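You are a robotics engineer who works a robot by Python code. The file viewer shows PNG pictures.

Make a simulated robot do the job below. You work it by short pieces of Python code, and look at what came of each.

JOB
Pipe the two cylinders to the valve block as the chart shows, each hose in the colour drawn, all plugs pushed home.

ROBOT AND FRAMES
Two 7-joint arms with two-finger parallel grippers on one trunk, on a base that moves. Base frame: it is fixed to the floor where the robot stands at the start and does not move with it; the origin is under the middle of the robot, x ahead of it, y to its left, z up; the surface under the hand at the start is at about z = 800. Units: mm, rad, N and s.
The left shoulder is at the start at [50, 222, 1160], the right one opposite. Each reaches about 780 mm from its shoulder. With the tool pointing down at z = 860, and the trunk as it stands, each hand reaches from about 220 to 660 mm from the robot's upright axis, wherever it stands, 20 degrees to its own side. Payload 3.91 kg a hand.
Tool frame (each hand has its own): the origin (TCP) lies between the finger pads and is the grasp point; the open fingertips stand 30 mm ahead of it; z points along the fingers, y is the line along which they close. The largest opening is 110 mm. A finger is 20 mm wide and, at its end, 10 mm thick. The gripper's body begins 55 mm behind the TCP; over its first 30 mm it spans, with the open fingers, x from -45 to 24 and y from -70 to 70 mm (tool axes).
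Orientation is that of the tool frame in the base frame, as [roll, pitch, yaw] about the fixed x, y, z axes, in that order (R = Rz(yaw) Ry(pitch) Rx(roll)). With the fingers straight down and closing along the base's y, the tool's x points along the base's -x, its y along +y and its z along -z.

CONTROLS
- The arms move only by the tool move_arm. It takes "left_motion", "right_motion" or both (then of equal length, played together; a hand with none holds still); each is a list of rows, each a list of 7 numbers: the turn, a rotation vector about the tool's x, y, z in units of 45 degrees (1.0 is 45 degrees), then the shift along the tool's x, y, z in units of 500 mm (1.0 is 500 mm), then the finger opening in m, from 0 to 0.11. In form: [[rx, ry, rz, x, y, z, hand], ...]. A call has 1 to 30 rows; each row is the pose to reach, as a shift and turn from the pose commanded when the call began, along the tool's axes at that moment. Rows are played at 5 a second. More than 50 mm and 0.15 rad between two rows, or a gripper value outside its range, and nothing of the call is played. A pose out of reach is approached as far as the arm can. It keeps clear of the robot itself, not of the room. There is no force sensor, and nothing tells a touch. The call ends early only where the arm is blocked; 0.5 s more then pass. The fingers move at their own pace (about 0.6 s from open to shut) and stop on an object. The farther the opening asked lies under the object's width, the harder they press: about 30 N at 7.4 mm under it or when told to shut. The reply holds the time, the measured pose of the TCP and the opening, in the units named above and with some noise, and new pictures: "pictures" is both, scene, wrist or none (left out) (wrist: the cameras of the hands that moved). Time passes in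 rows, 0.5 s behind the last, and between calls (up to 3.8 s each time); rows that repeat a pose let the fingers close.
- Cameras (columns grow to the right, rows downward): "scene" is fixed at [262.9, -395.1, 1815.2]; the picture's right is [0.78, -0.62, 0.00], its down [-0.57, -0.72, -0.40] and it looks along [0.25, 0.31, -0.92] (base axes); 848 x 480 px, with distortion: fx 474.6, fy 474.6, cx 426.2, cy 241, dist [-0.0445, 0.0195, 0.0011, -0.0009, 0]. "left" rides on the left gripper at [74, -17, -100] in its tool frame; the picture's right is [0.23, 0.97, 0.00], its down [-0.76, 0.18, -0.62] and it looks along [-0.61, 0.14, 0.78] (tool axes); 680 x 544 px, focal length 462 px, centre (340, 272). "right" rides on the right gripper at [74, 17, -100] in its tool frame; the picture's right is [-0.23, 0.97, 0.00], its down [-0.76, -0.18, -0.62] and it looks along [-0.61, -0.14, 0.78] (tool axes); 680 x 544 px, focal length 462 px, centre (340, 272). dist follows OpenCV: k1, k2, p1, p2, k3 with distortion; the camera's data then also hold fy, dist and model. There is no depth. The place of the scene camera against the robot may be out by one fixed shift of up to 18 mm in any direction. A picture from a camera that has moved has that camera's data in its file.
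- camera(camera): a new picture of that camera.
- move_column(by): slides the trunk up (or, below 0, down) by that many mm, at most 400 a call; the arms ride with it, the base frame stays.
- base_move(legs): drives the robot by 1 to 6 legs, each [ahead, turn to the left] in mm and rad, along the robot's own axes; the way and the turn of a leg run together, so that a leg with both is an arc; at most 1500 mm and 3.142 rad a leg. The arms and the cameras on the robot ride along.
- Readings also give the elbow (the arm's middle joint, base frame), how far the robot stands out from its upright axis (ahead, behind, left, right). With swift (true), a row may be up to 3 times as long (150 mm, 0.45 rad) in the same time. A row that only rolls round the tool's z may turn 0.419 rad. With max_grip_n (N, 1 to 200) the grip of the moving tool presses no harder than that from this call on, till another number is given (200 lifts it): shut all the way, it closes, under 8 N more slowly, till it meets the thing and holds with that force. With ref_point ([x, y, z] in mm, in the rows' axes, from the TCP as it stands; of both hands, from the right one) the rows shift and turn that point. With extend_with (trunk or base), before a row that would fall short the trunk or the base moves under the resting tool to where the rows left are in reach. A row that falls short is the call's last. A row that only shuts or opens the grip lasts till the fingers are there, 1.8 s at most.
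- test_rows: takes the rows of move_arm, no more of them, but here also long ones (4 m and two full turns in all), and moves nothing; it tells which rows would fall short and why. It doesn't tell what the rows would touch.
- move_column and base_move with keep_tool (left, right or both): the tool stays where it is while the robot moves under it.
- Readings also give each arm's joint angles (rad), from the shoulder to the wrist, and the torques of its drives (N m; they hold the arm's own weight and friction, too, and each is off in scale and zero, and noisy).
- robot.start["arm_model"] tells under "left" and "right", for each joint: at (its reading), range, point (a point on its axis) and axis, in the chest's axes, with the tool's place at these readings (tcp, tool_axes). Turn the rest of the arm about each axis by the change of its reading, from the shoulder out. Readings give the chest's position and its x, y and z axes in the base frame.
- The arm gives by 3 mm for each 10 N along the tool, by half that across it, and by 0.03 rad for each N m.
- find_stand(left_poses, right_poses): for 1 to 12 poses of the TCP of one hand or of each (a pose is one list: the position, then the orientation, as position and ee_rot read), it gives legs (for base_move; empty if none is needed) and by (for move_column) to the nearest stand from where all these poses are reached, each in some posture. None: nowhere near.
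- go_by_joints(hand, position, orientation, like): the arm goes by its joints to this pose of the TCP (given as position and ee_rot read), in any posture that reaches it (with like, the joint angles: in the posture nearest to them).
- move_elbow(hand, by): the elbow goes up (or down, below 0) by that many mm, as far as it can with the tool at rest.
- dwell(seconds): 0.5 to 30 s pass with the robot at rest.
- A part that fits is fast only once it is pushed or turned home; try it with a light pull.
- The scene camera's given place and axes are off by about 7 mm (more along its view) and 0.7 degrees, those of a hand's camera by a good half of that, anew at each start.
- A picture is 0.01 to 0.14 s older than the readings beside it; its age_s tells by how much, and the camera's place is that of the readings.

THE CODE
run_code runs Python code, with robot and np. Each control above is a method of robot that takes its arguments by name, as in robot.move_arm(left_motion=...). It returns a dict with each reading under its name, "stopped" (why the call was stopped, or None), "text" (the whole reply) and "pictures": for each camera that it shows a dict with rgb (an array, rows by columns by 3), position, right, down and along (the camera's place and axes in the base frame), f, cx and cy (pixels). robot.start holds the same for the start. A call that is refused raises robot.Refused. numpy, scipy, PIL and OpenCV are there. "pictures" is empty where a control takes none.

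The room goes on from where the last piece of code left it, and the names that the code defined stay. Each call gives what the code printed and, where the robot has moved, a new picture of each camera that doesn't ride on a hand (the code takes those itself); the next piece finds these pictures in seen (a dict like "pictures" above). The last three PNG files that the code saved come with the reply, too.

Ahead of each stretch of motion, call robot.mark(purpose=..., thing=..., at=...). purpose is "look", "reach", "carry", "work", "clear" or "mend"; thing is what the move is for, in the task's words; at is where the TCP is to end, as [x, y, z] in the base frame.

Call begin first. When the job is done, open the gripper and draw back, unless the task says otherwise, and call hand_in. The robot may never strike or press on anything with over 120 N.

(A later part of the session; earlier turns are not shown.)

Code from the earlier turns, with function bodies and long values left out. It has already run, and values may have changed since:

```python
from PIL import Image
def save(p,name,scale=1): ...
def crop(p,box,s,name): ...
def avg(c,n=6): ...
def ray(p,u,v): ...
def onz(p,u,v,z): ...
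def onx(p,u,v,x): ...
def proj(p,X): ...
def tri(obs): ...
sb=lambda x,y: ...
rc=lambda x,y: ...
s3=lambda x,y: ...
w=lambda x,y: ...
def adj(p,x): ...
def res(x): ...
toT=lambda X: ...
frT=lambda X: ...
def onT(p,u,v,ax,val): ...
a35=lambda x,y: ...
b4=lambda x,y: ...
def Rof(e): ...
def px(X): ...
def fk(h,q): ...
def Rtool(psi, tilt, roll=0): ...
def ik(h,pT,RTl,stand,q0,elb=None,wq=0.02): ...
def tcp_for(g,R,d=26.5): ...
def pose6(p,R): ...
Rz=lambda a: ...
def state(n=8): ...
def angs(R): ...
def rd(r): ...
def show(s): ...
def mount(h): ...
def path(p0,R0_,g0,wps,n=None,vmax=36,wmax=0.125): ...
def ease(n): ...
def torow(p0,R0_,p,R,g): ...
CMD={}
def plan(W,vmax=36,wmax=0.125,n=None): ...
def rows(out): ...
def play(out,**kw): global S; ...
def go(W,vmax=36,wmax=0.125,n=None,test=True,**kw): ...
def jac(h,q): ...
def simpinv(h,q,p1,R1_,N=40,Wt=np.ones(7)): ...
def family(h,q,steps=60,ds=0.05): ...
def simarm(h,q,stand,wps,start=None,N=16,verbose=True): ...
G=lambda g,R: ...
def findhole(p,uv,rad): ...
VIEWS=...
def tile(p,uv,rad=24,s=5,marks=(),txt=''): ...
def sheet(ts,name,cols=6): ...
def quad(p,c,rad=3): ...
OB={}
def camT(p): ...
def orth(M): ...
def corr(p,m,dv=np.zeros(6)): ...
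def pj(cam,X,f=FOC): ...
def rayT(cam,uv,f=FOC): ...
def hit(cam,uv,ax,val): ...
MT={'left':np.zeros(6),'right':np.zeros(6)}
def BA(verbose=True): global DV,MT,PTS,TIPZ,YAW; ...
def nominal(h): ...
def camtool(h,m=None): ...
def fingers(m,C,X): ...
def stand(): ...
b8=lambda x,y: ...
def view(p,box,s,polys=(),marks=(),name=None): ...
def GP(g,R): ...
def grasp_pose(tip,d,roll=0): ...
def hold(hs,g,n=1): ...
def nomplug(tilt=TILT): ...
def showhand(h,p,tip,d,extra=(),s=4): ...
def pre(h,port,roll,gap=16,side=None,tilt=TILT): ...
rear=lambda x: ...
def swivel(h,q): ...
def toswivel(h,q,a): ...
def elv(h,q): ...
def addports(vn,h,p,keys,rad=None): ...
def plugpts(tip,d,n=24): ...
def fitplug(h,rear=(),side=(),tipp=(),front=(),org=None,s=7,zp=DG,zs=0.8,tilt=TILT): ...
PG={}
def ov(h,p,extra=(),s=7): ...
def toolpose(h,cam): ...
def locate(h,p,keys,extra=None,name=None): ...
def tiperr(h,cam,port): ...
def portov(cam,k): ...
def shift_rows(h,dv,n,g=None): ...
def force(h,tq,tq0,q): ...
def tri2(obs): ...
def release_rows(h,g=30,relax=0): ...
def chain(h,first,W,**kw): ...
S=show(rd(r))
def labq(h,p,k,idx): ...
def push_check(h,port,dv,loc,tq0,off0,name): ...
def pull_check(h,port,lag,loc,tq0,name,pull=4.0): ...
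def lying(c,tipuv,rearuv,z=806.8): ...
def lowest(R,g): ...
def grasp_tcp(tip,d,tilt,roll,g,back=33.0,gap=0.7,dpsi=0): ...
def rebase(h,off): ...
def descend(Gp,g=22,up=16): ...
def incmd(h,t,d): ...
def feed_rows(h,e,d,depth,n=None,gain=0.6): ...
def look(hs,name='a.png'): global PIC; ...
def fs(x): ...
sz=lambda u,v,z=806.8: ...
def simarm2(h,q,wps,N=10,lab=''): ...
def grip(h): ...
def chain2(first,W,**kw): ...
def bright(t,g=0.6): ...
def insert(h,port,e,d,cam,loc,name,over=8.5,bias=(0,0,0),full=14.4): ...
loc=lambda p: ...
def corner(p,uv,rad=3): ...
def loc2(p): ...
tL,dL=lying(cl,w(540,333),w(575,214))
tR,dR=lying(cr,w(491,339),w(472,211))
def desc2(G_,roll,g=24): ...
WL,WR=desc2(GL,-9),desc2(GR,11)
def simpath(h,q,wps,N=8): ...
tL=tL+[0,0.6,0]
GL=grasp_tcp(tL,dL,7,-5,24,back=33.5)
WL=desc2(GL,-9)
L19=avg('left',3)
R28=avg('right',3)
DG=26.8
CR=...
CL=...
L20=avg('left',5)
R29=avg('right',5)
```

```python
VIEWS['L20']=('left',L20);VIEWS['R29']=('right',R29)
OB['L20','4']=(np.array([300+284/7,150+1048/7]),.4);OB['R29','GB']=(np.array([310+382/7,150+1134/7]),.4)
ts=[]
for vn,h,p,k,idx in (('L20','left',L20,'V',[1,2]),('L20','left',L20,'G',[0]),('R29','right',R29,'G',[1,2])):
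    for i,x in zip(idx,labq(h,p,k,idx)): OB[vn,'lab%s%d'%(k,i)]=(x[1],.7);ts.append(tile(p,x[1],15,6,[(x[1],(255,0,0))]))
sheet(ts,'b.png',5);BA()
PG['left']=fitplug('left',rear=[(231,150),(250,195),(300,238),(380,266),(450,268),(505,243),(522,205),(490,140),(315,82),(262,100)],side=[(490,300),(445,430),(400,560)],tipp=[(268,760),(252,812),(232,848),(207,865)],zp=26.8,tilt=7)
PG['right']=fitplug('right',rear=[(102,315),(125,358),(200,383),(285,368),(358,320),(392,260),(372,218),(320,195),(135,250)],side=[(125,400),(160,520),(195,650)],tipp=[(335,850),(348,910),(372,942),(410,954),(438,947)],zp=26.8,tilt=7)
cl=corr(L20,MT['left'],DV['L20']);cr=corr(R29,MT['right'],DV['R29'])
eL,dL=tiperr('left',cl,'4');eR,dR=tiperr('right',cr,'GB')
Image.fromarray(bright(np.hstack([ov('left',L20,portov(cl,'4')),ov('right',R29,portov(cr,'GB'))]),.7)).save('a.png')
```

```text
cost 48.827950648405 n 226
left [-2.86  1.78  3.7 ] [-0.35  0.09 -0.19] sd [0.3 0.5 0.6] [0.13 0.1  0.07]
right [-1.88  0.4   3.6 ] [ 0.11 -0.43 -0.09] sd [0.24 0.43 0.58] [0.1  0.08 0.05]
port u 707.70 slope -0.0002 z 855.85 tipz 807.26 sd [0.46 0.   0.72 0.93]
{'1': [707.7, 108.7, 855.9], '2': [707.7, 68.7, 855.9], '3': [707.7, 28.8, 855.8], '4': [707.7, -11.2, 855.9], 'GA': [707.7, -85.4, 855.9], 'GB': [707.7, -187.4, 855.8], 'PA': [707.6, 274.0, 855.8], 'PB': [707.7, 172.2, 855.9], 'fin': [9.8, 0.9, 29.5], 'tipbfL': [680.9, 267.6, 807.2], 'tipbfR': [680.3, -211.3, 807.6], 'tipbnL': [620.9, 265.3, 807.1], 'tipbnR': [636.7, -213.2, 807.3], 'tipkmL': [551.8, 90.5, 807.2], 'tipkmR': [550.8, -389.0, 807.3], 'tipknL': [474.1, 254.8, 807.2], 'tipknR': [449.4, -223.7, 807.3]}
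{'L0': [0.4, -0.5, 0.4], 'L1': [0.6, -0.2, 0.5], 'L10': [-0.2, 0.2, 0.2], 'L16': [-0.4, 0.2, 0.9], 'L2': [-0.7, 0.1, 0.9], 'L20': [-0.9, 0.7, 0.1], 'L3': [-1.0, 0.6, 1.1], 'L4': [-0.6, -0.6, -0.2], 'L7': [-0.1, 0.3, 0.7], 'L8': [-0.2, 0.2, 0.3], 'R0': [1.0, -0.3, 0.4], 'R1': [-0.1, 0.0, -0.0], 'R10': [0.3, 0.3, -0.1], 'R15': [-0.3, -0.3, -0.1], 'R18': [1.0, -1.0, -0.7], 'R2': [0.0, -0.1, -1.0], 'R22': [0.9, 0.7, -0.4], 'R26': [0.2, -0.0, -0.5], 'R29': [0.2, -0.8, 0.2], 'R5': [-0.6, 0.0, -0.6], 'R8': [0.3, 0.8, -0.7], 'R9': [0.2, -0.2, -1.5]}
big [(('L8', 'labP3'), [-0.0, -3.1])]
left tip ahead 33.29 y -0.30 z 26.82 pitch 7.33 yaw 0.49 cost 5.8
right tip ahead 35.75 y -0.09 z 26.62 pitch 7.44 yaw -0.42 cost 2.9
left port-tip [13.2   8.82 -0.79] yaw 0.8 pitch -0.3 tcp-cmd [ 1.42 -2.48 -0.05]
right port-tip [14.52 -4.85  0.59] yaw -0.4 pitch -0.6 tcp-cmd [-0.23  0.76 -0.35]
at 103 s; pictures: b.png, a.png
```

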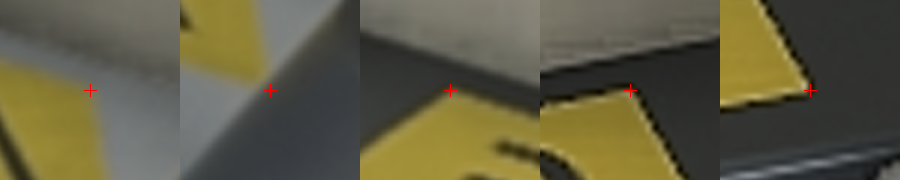

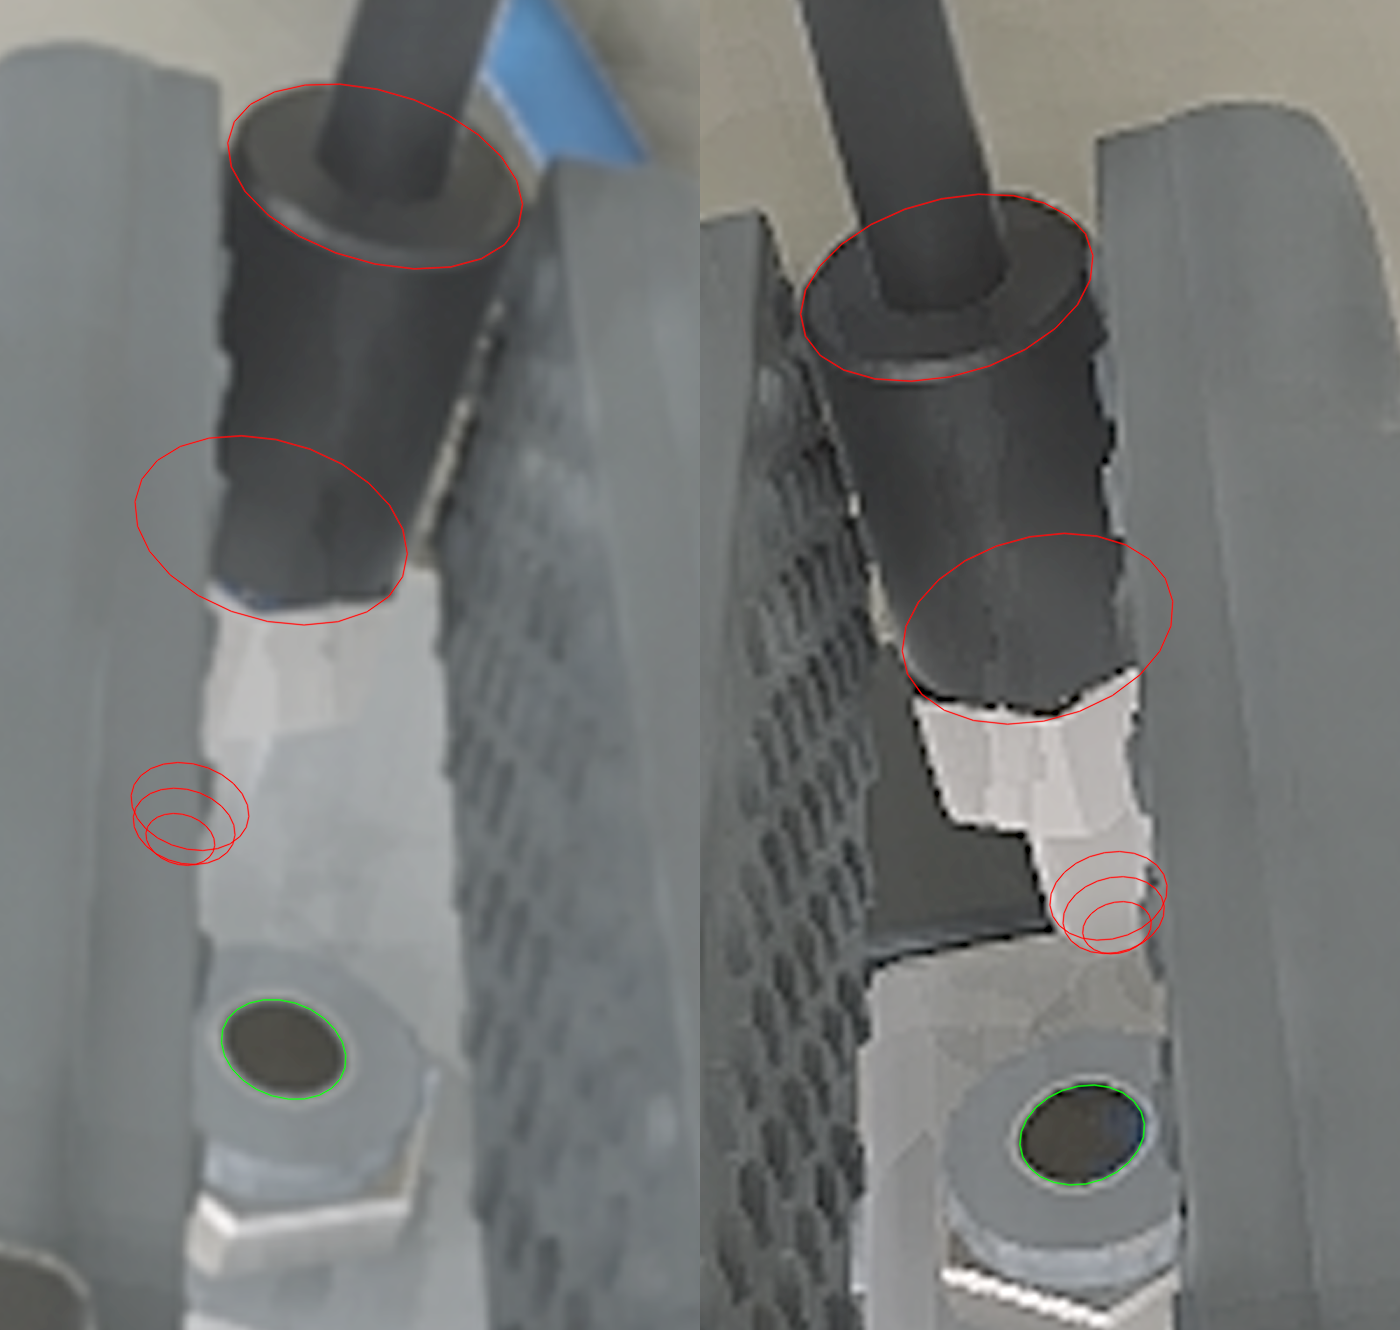

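```python
print(eL,dL,eR,dR)
show(S)
```

```text
[13.2   8.82 -0.79] [ 1.    0.01 -0.01] [14.52 -4.85  0.59] [ 1.   -0.01 -0.01]
left p [656.63 -14.8  883.4 ] psi,tilt,roll [ 0.46  7.14 -9.13] g 12.7 el [ 372.  114. 1002.] q [ 0.59 -0.19 -0.54  1.27  0.27 -1.7   0.42]
right p [ 653.61 -181.47  880.  ] psi,tilt,roll [-0.01  6.99 -0.03] g 12.9 el [ 458. -404. 1020.] q [ 0.54  0.56 -0.73  1.77  0.68 -1.72  0.93]
chest [ 184.88  -85.33 1235.9 ] base [162.1, -125.5, 0.012] t 103.4 stopped None
at 103 s; pictures: none, as the robot has not moved
```

```python
TQ={h:S[h]['tq'].copy() for h in CMD};OFF0={'left':toolpose('left',cl)[0]-CMD['left'][0],'right':toolpose('right',cr)[0]-CMD['right'][0]}
print(OFF0)
PT={'left':'4','right':'GB'}
LOC={'left':lambda p:locate('left',p,[],labq('left',p,'V',[1])+labq('left',p,'G',[0]))[0], 'right':lambda p:locate('right',p,[],labq('right',p,'G',[1,2]))[0]}
E,LAG=look(['left','right'])
```

```text
{'left': array([ 1.42, -2.48, -0.05]), 'right': array([-0.23,  0.76, -0.35])}
left locate shift [-0.96  0.88 -0.02] cost 0.7
left port-tip [13.24  8.77 -0.68] yaw 0.8 pitch -0.3 tcp-cmd [ 1.37 -2.4  -0.17]
  force [0. 0. 0.] lag 0.0 grip 12.7
right locate shift [ 0.36 -0.81  0.14] cost 0.4
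right port-tip [14.32 -4.92  0.71] yaw -0.4 pitch -0.6 tcp-cmd [-0.04  0.83 -0.46]
  force [0. 0. 0.] lag -0.2 grip 12.9
at 103 s; pictures: a.png
```

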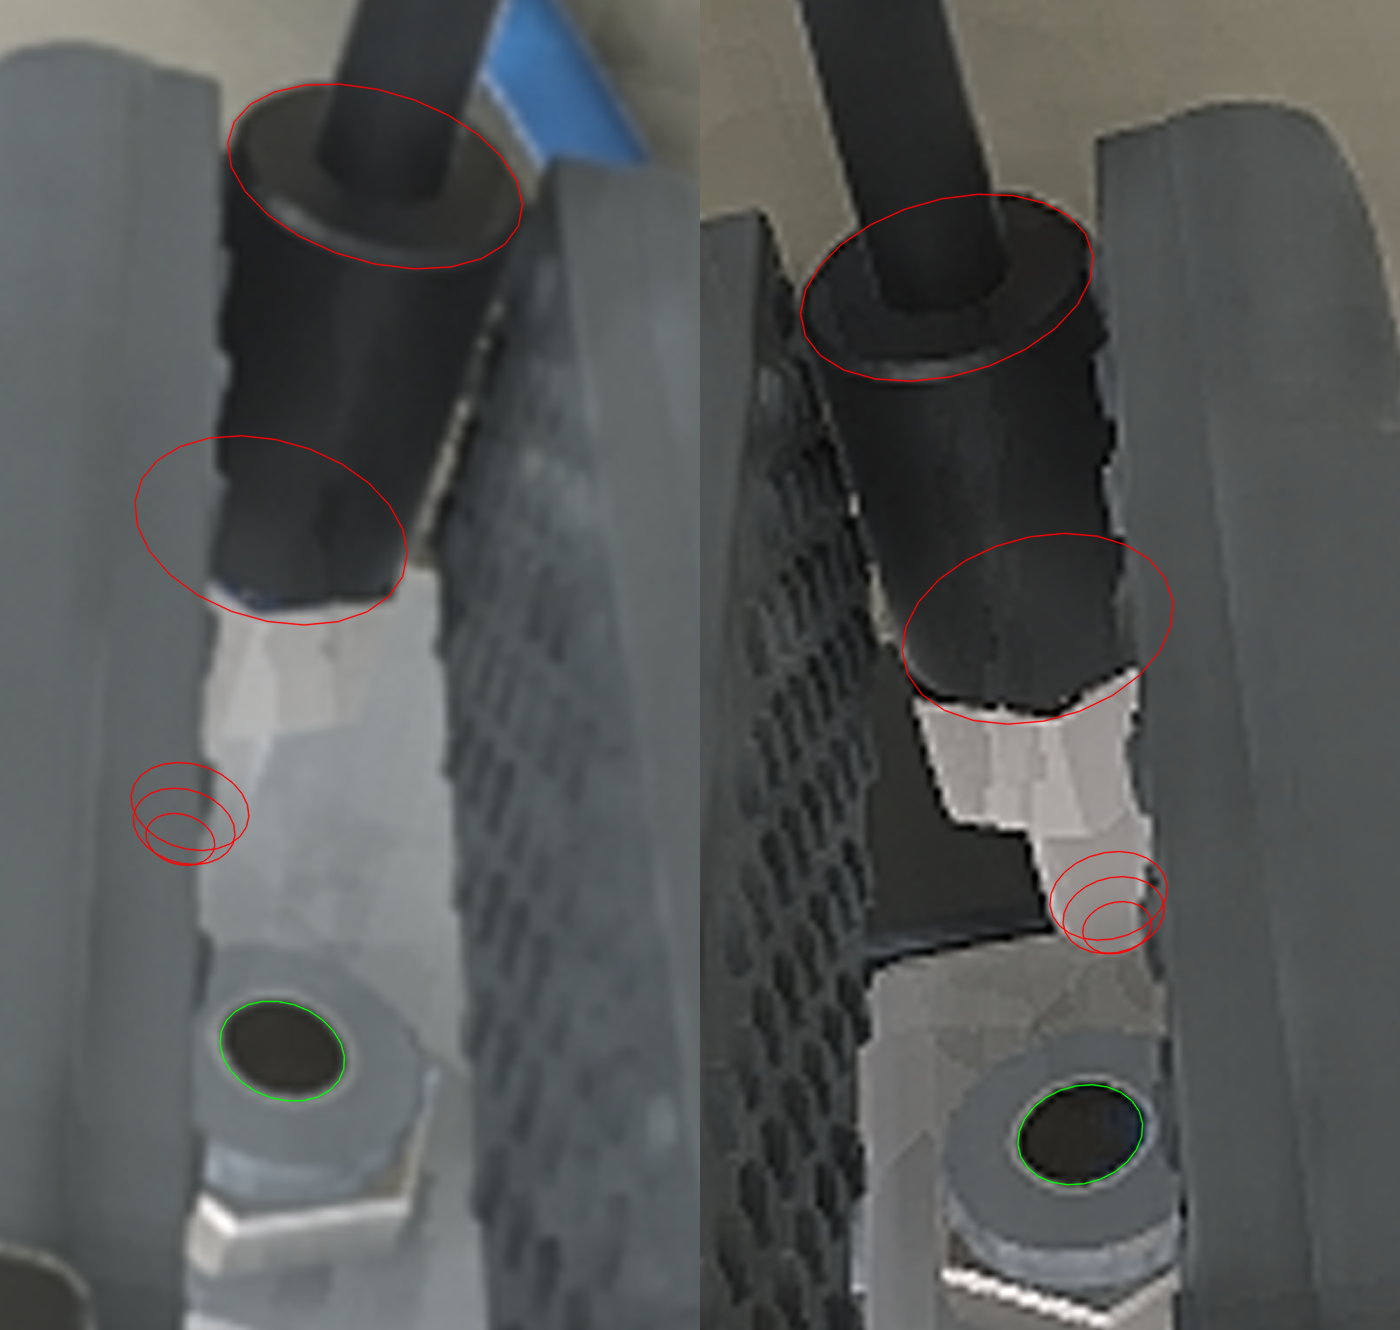

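```python
out={'left':feed_rows('left',(eL+E['left'])/2+[0,0,-0.45],dL,6,6),'right':feed_rows('right',(eR+E['right'])/2+[0,0,0.3],dR,6,6)}
robot.mark(purpose='carry',thing='black hose plugs into port 4 and GAUGE B',at=list(map(float,frT(out['left'][-1][0]))))
play(out);show(S)
E,LAG=look(['left','right'])
```

```text
left p [674.14  -4.84 882.5 ] psi,tilt,roll [-0.23  6.73 -9.2 ] g 12.7 el [ 382.  119. 1015.] q [ 0.65 -0.19 -0.52  1.19  0.29 -1.67  0.38]
right p [ 672.77 -185.99  879.8 ] psi,tilt,roll [ 0.49  7.16 -0.15] g 12.9 el [ 464. -402. 1027.] q [ 0.58  0.56 -0.72  1.69  0.68 -1.7   0.88]
chest [ 183.22  -86.19 1235.4 ] base [162.0, -125.5, 0.012] t 105.1 stopped None
left locate shift [ 0.07 -0.06  0.44] cost 0.1
left port-tip [-3.12 -1.15 -0.16] yaw 0.2 pitch -0.6 tcp-cmd [-1.24 -1.19  0.82]
  force [ 3.97 -0.21  0.33] lag 2.7 grip 12.7
right locate shift [ 0.06 -0.37 -0.03] cost 0.1
right port-tip [-4.42  0.16 -0.62] yaw -0.0 pitch -0.3 tcp-cmd [-1.71  0.64 -0.07]
  force [ 3.12  0.56 -1.21] lag 1.5 grip 12.9
at 105 s; pictures: scene, a.png
```

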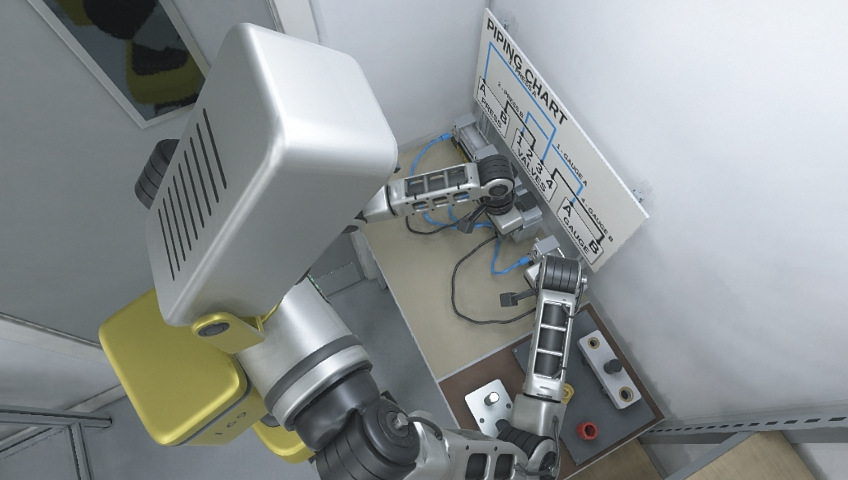

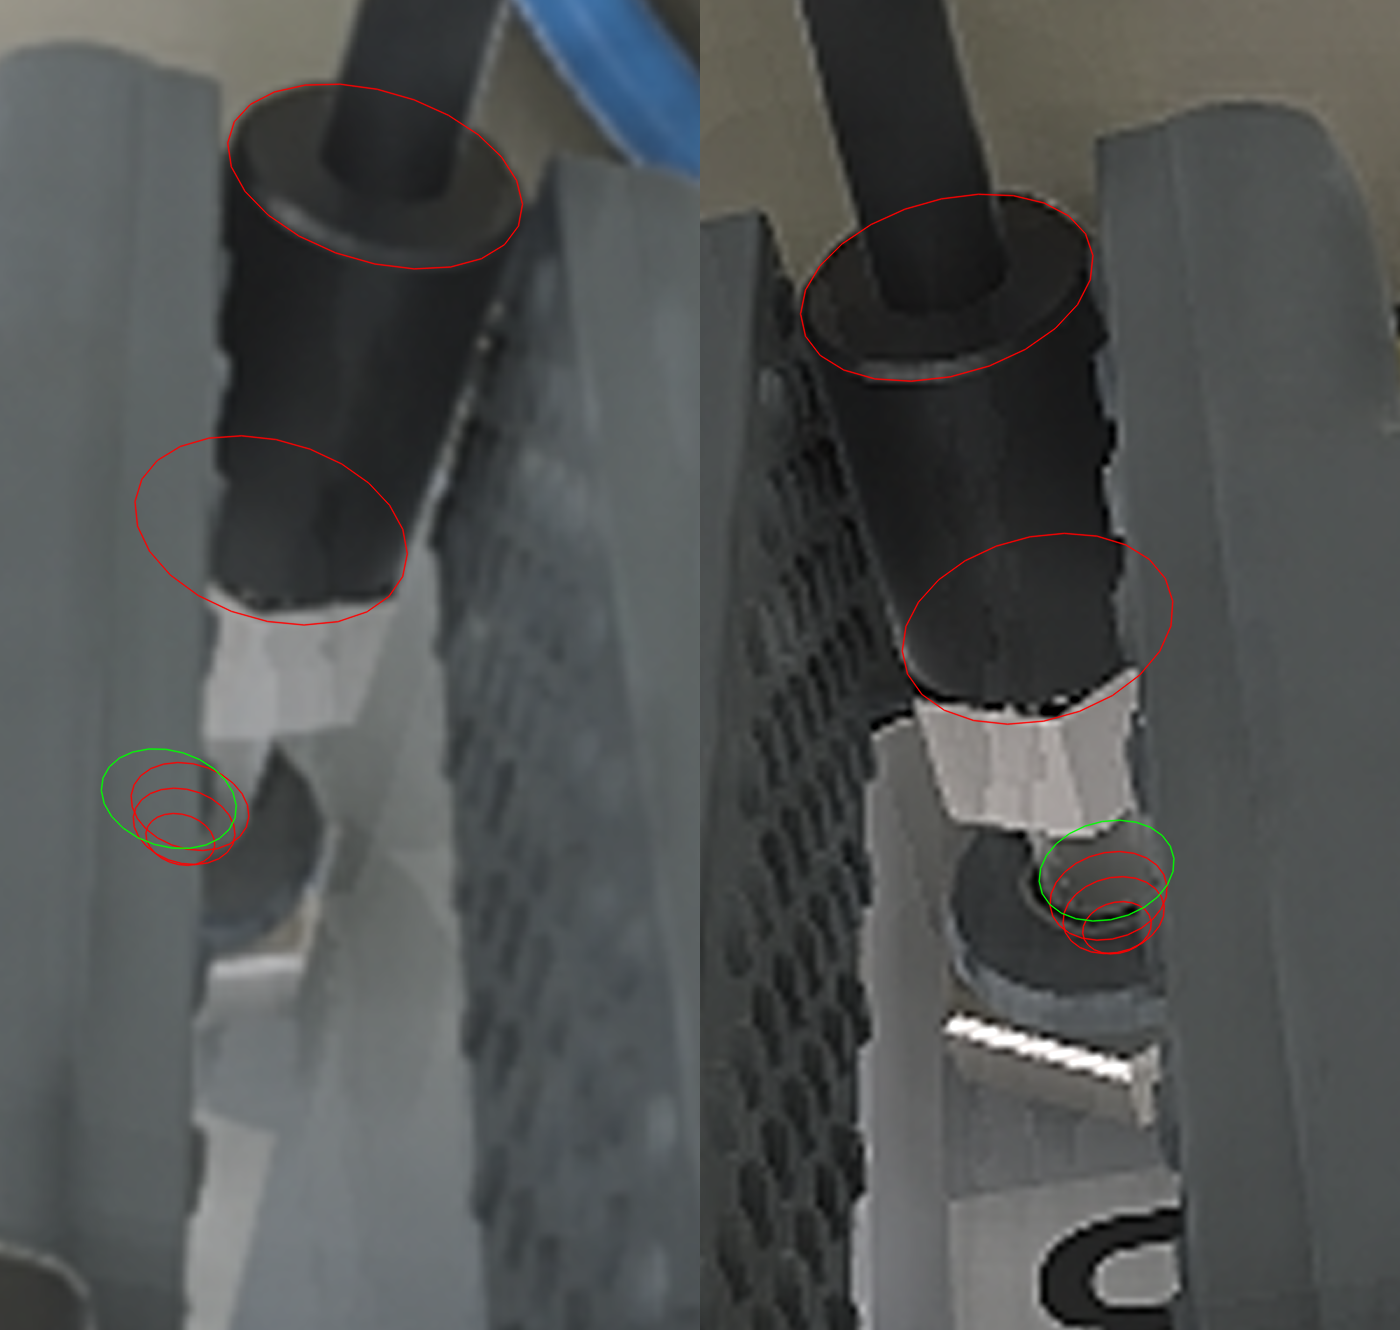

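```python
out={'left':shift_rows('left',[17.8,-0.6,0],6),'right':shift_rows('right',[17.5,0,0],6)}
robot.mark(purpose='work',thing='push the black plugs home in port 4 and GAUGE B',at=list(map(float,frT(out['left'][-1][0]))))
play(out);show(S)
E,LAG=look(['left','right'])
```

```text
left p [686.03  -5.49 883.7 ] psi,tilt,roll [-0.23  6.04 -9.21] g 12.7 el [ 396.  115. 1026.] q [ 0.71 -0.21 -0.5   1.07  0.3  -1.63  0.36]
right p [ 683.72 -186.52  882.9 ] psi,tilt,roll [ 0.58  6.47 -0.38] g 12.9 el [ 471. -392. 1033.] q [ 0.61  0.54 -0.72  1.62  0.7  -1.7   0.85]
chest [ 181.52  -86.35 1235.1 ] base [161.9, -125.4, 0.012] t 106.5 stopped None
left locate shift [ 0.79 -1.47  2.59] cost 4.4
left port-tip [-14.85   0.79  -0.36] yaw 0.1 pitch -1.4 tcp-cmd [-6.94 -2.46  1.51]
  force [18.46 -3.03 -3.56] lag 8.4 grip 12.7
right locate shift [ 0.26 -0.08  0.33] cost 0.2
right port-tip [-14.96   0.1    0.08] yaw 0.1 pitch -1.1 tcp-cmd [-8.27  0.69 -0.21]
  force [15.47  2.11 -1.62] lag 8.0 grip 12.9
at 107 s; pictures: scene, a.png
```

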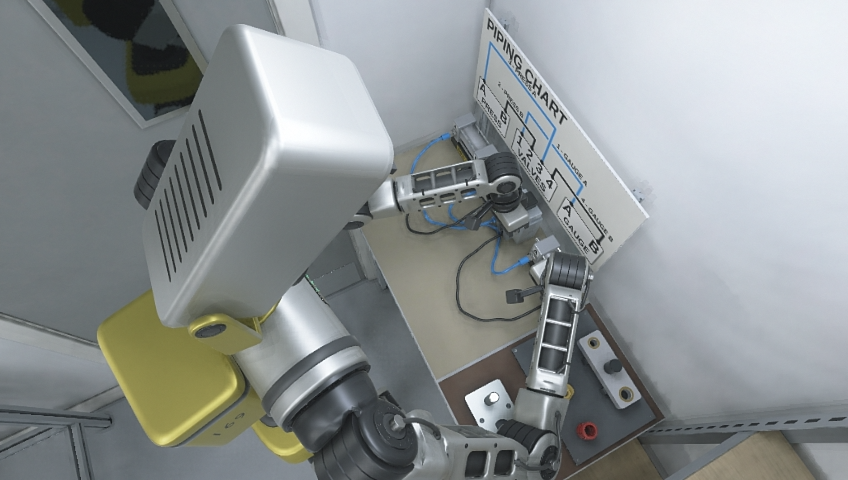

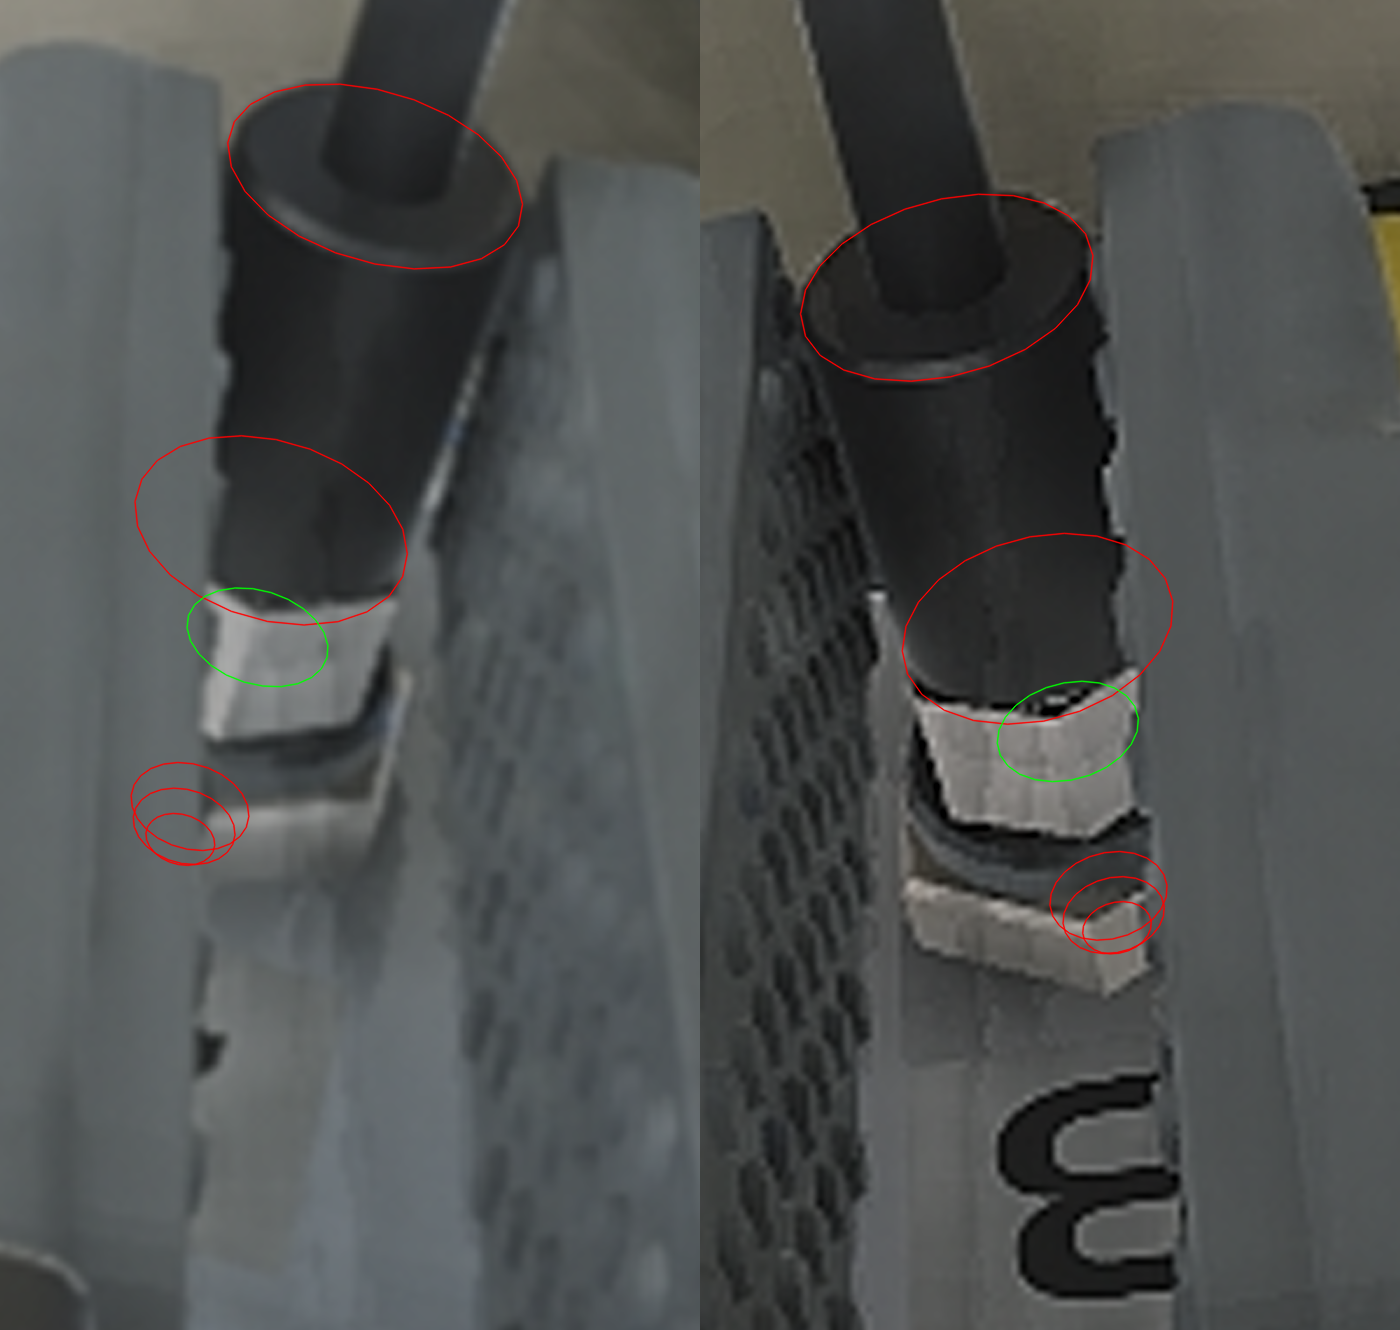

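```python
out={h:shift_rows(h,[-(LAG[h]+3.5),0,0],4) for h in CMD}
robot.mark(purpose='work',thing='light pull on the black plugs in port 4 and GAUGE B',at=list(map(float,frT(out['left'][-1][0]))))
play(out);show(S)
E,LAG=look(['left','right'])
```

```text
left p [685.66  -5.67 883.  ] psi,tilt,roll [-0.35  7.32 -9.36] g 12.7 el [ 390.  118. 1019.] q [ 0.68 -0.2  -0.51  1.13  0.29 -1.63  0.36]
right p [ 683.9  -186.38  881.9 ] psi,tilt,roll [ 0.2   7.51 -0.15] g 12.9 el [ 467. -398. 1028.] q [ 0.59  0.55 -0.72  1.67  0.68 -1.69  0.87]
chest [ 185.89  -86.24 1234.8 ] base [162.6, -125.6, 0.012] t 107.5 stopped None
left locate shift [ 0.56 -0.79  1.82] cost 1.6
left port-tip [-15.27  -0.05   0.39] yaw 0.3 pitch -0.2 tcp-cmd [ 4.75 -1.7  -0.03]
  force [-8.73  3.57  6.46] lag -3.3 grip 12.7
right locate shift [-0.06 -0.65 -0.19] cost 0.3
right port-tip [-14.43   0.36  -0.78] yaw -0.1 pitch 0.0 tcp-cmd [ 2.21  0.49 -0.11]
  force [-5.39 -0.14  3.16] lag -2.4 grip 12.9
at 108 s; pictures: scene, a.png
```

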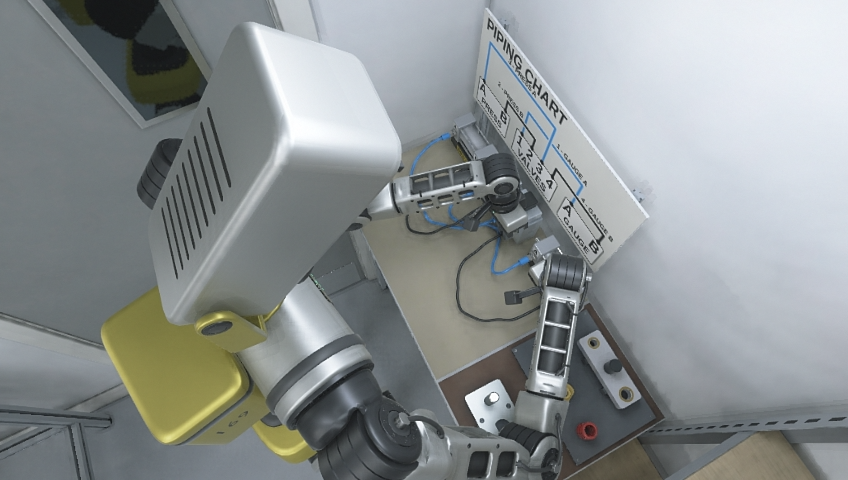

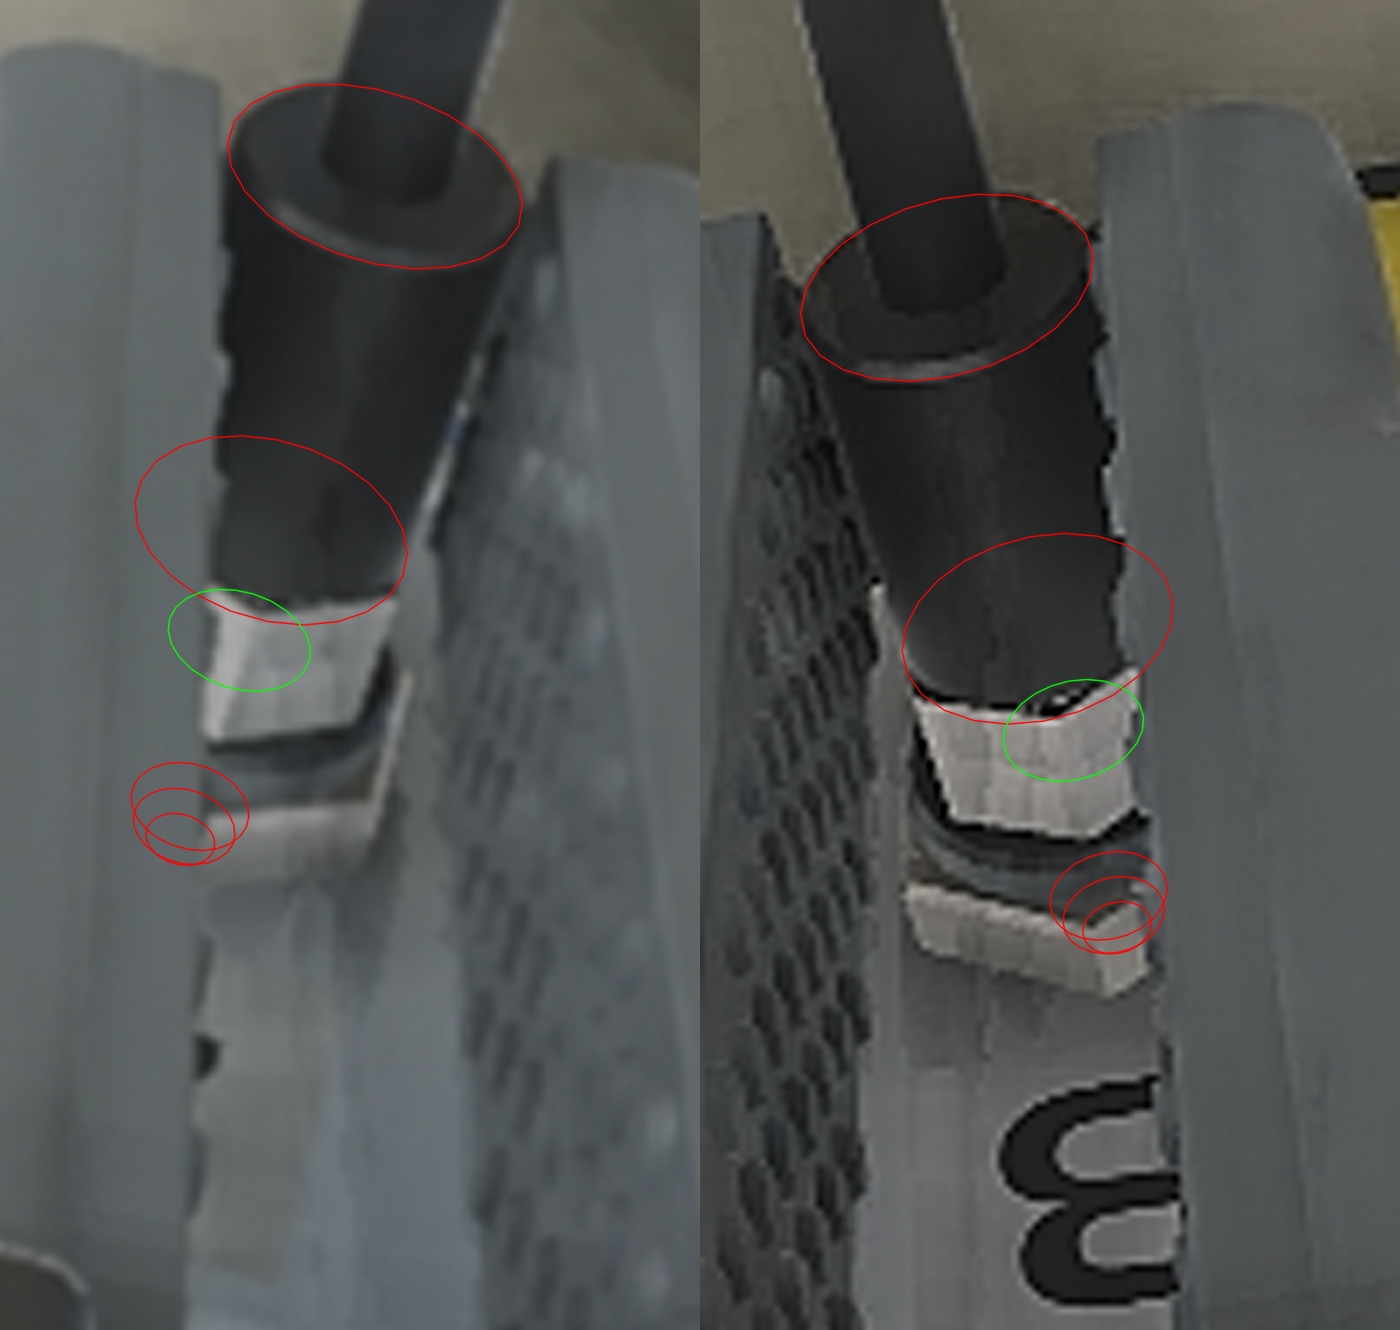

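```python
print({h:grip(h) for h in CMD})
for tgt in ([585,30,935],[580,60,940],[560,60,935]):
    print('L',tgt)
    simpath('left',S['left']['q'],[GP(grip('left')+[-8,0,30],Rtool(0,10,-9)),GP(np.array(tgt,float),Rtool(0,28,-5))])
for tgt in ([590,-170,930],[575,-160,935]):
    print('R',tgt)
    simpath('right',S['right']['q'],[GP(grip('right')+[-8,0,30],Rtool(0,10,0)),GP(np.array(tgt,float),Rtool(0,28,0))])
```

```text
{'left': array([684.89,  -9.17, 855.54]), 'right': array([ 684.16, -188.09,  856.53])}
L [585, 30, 935]
L [580, 60, 940]
L [560, 60, 935]
R [590, -170, 930]
R [575, -160, 935]
at 108 s; pictures: none, as the robot has not moved
```

```python
for tgt in ([585,30,935],[580,60,940],[560,60,935]):
    print('L',tgt)
    print(simpath('left',S['left']['q'],[GP(grip('left')+[-8,0,30],Rtool(0,10,-9)),GP(np.array(tgt,float),Rtool(0,28,-5))])[1][::3])
for tgt in ([590,-170,930],[575,-160,935]):
    print('R',tgt)
    print(simpath('right',S['right']['q'],[GP(grip('right')+[-8,0,30],Rtool(0,10,0)),GP(np.array(tgt,float),Rtool(0,28,0))])[1][::3])
```

```text
L [585, 30, 935]
[[ 387.63  118.98 1017.72   -1.66  289.     10.48]
 [ 377.14  122.59 1008.05   -1.73  284.34   10.44]
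 [ 361.13  129.24  994.93   -1.78  278.79   10.72]
 [ 339.82  139.85  980.32   -1.82  274.39   11.4 ]
 [ 310.74  155.34  965.06   -1.82  272.56   12.51]]
L [580, 60, 940]
[[ 387.12  119.17 1017.23   -1.67  288.77   10.48]
 [ 375.17  123.45 1006.31   -1.74  283.63   10.47]
 [ 358.24  132.46  992.69   -1.79  279.47   10.89]
 [ 336.07  147.13  978.12   -1.83  278.34   11.83]
 [ 305.29  168.06  963.5    -1.84  281.47   13.36]]
L [560, 60, 935]
[[ 386.89  119.28 1017.01   -1.67  288.7    10.48]
 [ 373.14  124.09 1004.58   -1.74  282.74   10.47]
 [ 353.33  133.78  989.19   -1.8   277.47   10.88]
 [ 327.21  149.17  973.14   -1.84  275.33   11.77]
 [ 291.32  171.03  958.01   -1.84  278.47   13.25]]
R [590, -170, 930]
[[ 465.87 -400.97 1028.29   -1.71  423.03   48.7 ]
 [ 464.02 -409.04 1031.06   -1.76  427.86   48.8 ]
 [ 457.77 -417.36 1030.48   -1.79  430.17   49.09]
 [ 448.72 -425.1  1027.74   -1.82  430.53   49.29]
 [ 437.04 -430.6  1022.27   -1.84  427.86   49.11]]
R [575, -160, 935]
[[ 465.77 -401.46 1028.45   -1.71  423.32   48.71]
 [ 463.27 -410.31 1031.12   -1.77  428.33   48.84]
 [ 456.78 -418.23 1030.16   -1.8   430.21   49.01]
 [ 448.34 -423.66 1026.52   -1.84  429.16   48.88]
 [ 438.15 -424.58 1019.27   -1.89  423.69   48.03]]
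at 108 s; pictures: none, as the robot has not moved
```

```python
gl=grip('left')+[2.5,0,0];gr=grip('right')+[2.5,0,0]
W={'left':[(*GP(gl+[-8,0,32],Rtool(0,9,-9)),26),(*GP([580,50,945],Rtool(0,30,-5)),60)],
   'right':[(*GP(gr+[-8,0,32],Rtool(0,9,0)),28),(*GP([585,-150,940],Rtool(0,30,0)),60)]}
print(simpath('right',S['right']['q'],[w[:2] for w in W['right']])[1][::3])
print(simpath('left',S['left']['q'],[w[:2] for w in W['left']])[1][::3])
out=chain2({h:release_rows(h,25,2.5) for h in CMD},W)
for h in out:
    print(h);print(np.array([np.r_[p+R[:,2]*DG,g] for p,R,g in out[h]]).round(1))
print(robot.test_rows(**rows(out))['text'][:600])
```

```text
[[ 466.91 -400.46 1028.96   -1.72  423.34   48.63]
 [ 467.53 -406.7  1032.94   -1.78  428.41   48.52]
 [ 463.09 -412.81 1032.44   -1.82  430.11   48.54]
 [ 455.5  -417.09 1028.37   -1.85  428.52   48.4 ]
 [ 445.82 -416.5  1020.2    -1.89  421.98   47.7 ]]
[[ 389.33  118.61 1019.37   -1.67  289.94   10.5 ]
 [ 382.32  121.65 1012.62   -1.75  287.2    10.51]
 [ 367.18  129.57  999.49   -1.81  282.93   10.87]
 [ 343.83  143.36  982.81   -1.85  279.56   11.74]
 [ 309.11  164.04  964.87   -1.85  279.54   13.23]]
left
[[687.4  -9.2 855.5  25. ]
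 [687.4  -9.2 855.5  25. ]
 [686.   -9.2 864.7  25.1]
 [679.3  -9.2 887.8  26. ]
 [664.7  -4.8 908.2  29.5]
 [643.2   7.2 926.   36.6]
 [615.   25.8 939.   46.9]
 [589.4  43.5 944.3  56.5]
 [580.   50.  945.   60. ]]
right
[[ 686.7 -188.1  856.5   25. ]
 [ 686.7 -188.1  856.5   25. ]
 [ 685.5 -188.1  864.9   25.5]
 [ 679.5 -188.1  886.9   27.7]
 [ 666.2 -185.6  905.6   32.4]
 [ 645.9 -177.9  922.    39.5]
 [ 618.8 -165.8  934.2   48.7]
 [ 594.1 -154.2  939.3   57. ]
 [ 585.  -150.   940.    60. ]]
every row is in reach
at 108 s; pictures: scene
```

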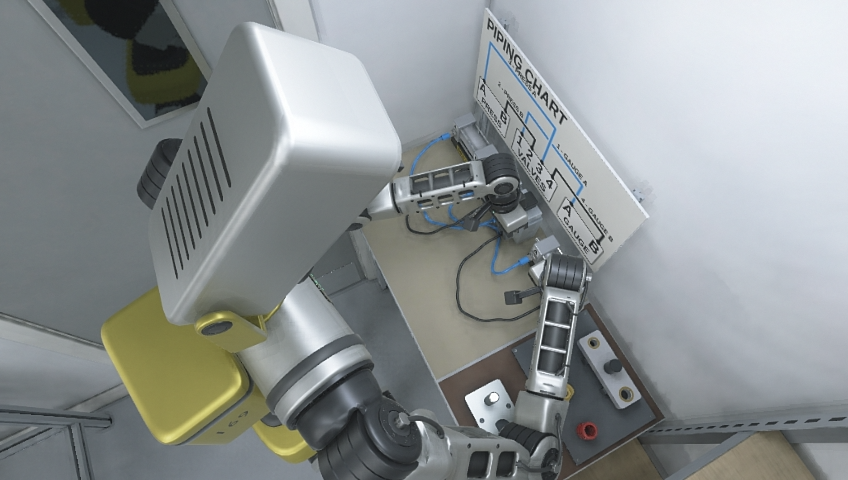

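```python
robot.mark(purpose='clear',thing='black hose plugs in port 4 and GAUGE B',at=list(map(float,frT(out['left'][-1][0]))))
play(out);show(S)
pl=avg('left',4);pr=avg('right',4)
print(type(pl), pl.keys() if hasattr(pl,'keys') else '')
Image.fromarray(np.clip(pl['rgb'],0,255).astype(np.uint8)).rotate(180).resize((1360,1088),Image.LANCZOS).save('l.png')
Image.fromarray(np.clip(pr['rgb'],0,255).astype(np.uint8)).rotate(180).resize((1360,1088),Image.LANCZOS).save('r.png')
```

```text
left p [565.64  52.04 969.1 ] psi,tilt,roll [-0.09 29.82 -5.25] g 59.4 el [275. 182. 952.] q [ 0.28  0.1  -0.59  2.15  0.12 -1.81  0.48]
right p [ 570.92 -148.85  962.6 ] psi,tilt,roll [ 0.   29.62  0.02] g 60.2 el [ 440. -408. 1008.] q [ 0.47  0.57 -0.9   2.34  0.27 -1.93  1.25]
chest [ 183.66  -85.38 1234.2 ] base [162.1, -125.5, 0.012] t 109.8 stopped None
<class 'dict'> dict_keys(['position', 'right', 'down', 'along', 'f', 'cx', 'cy', 'age_s', 'rgb'])
at 110 s; pictures: scene, l.png, r.png
```

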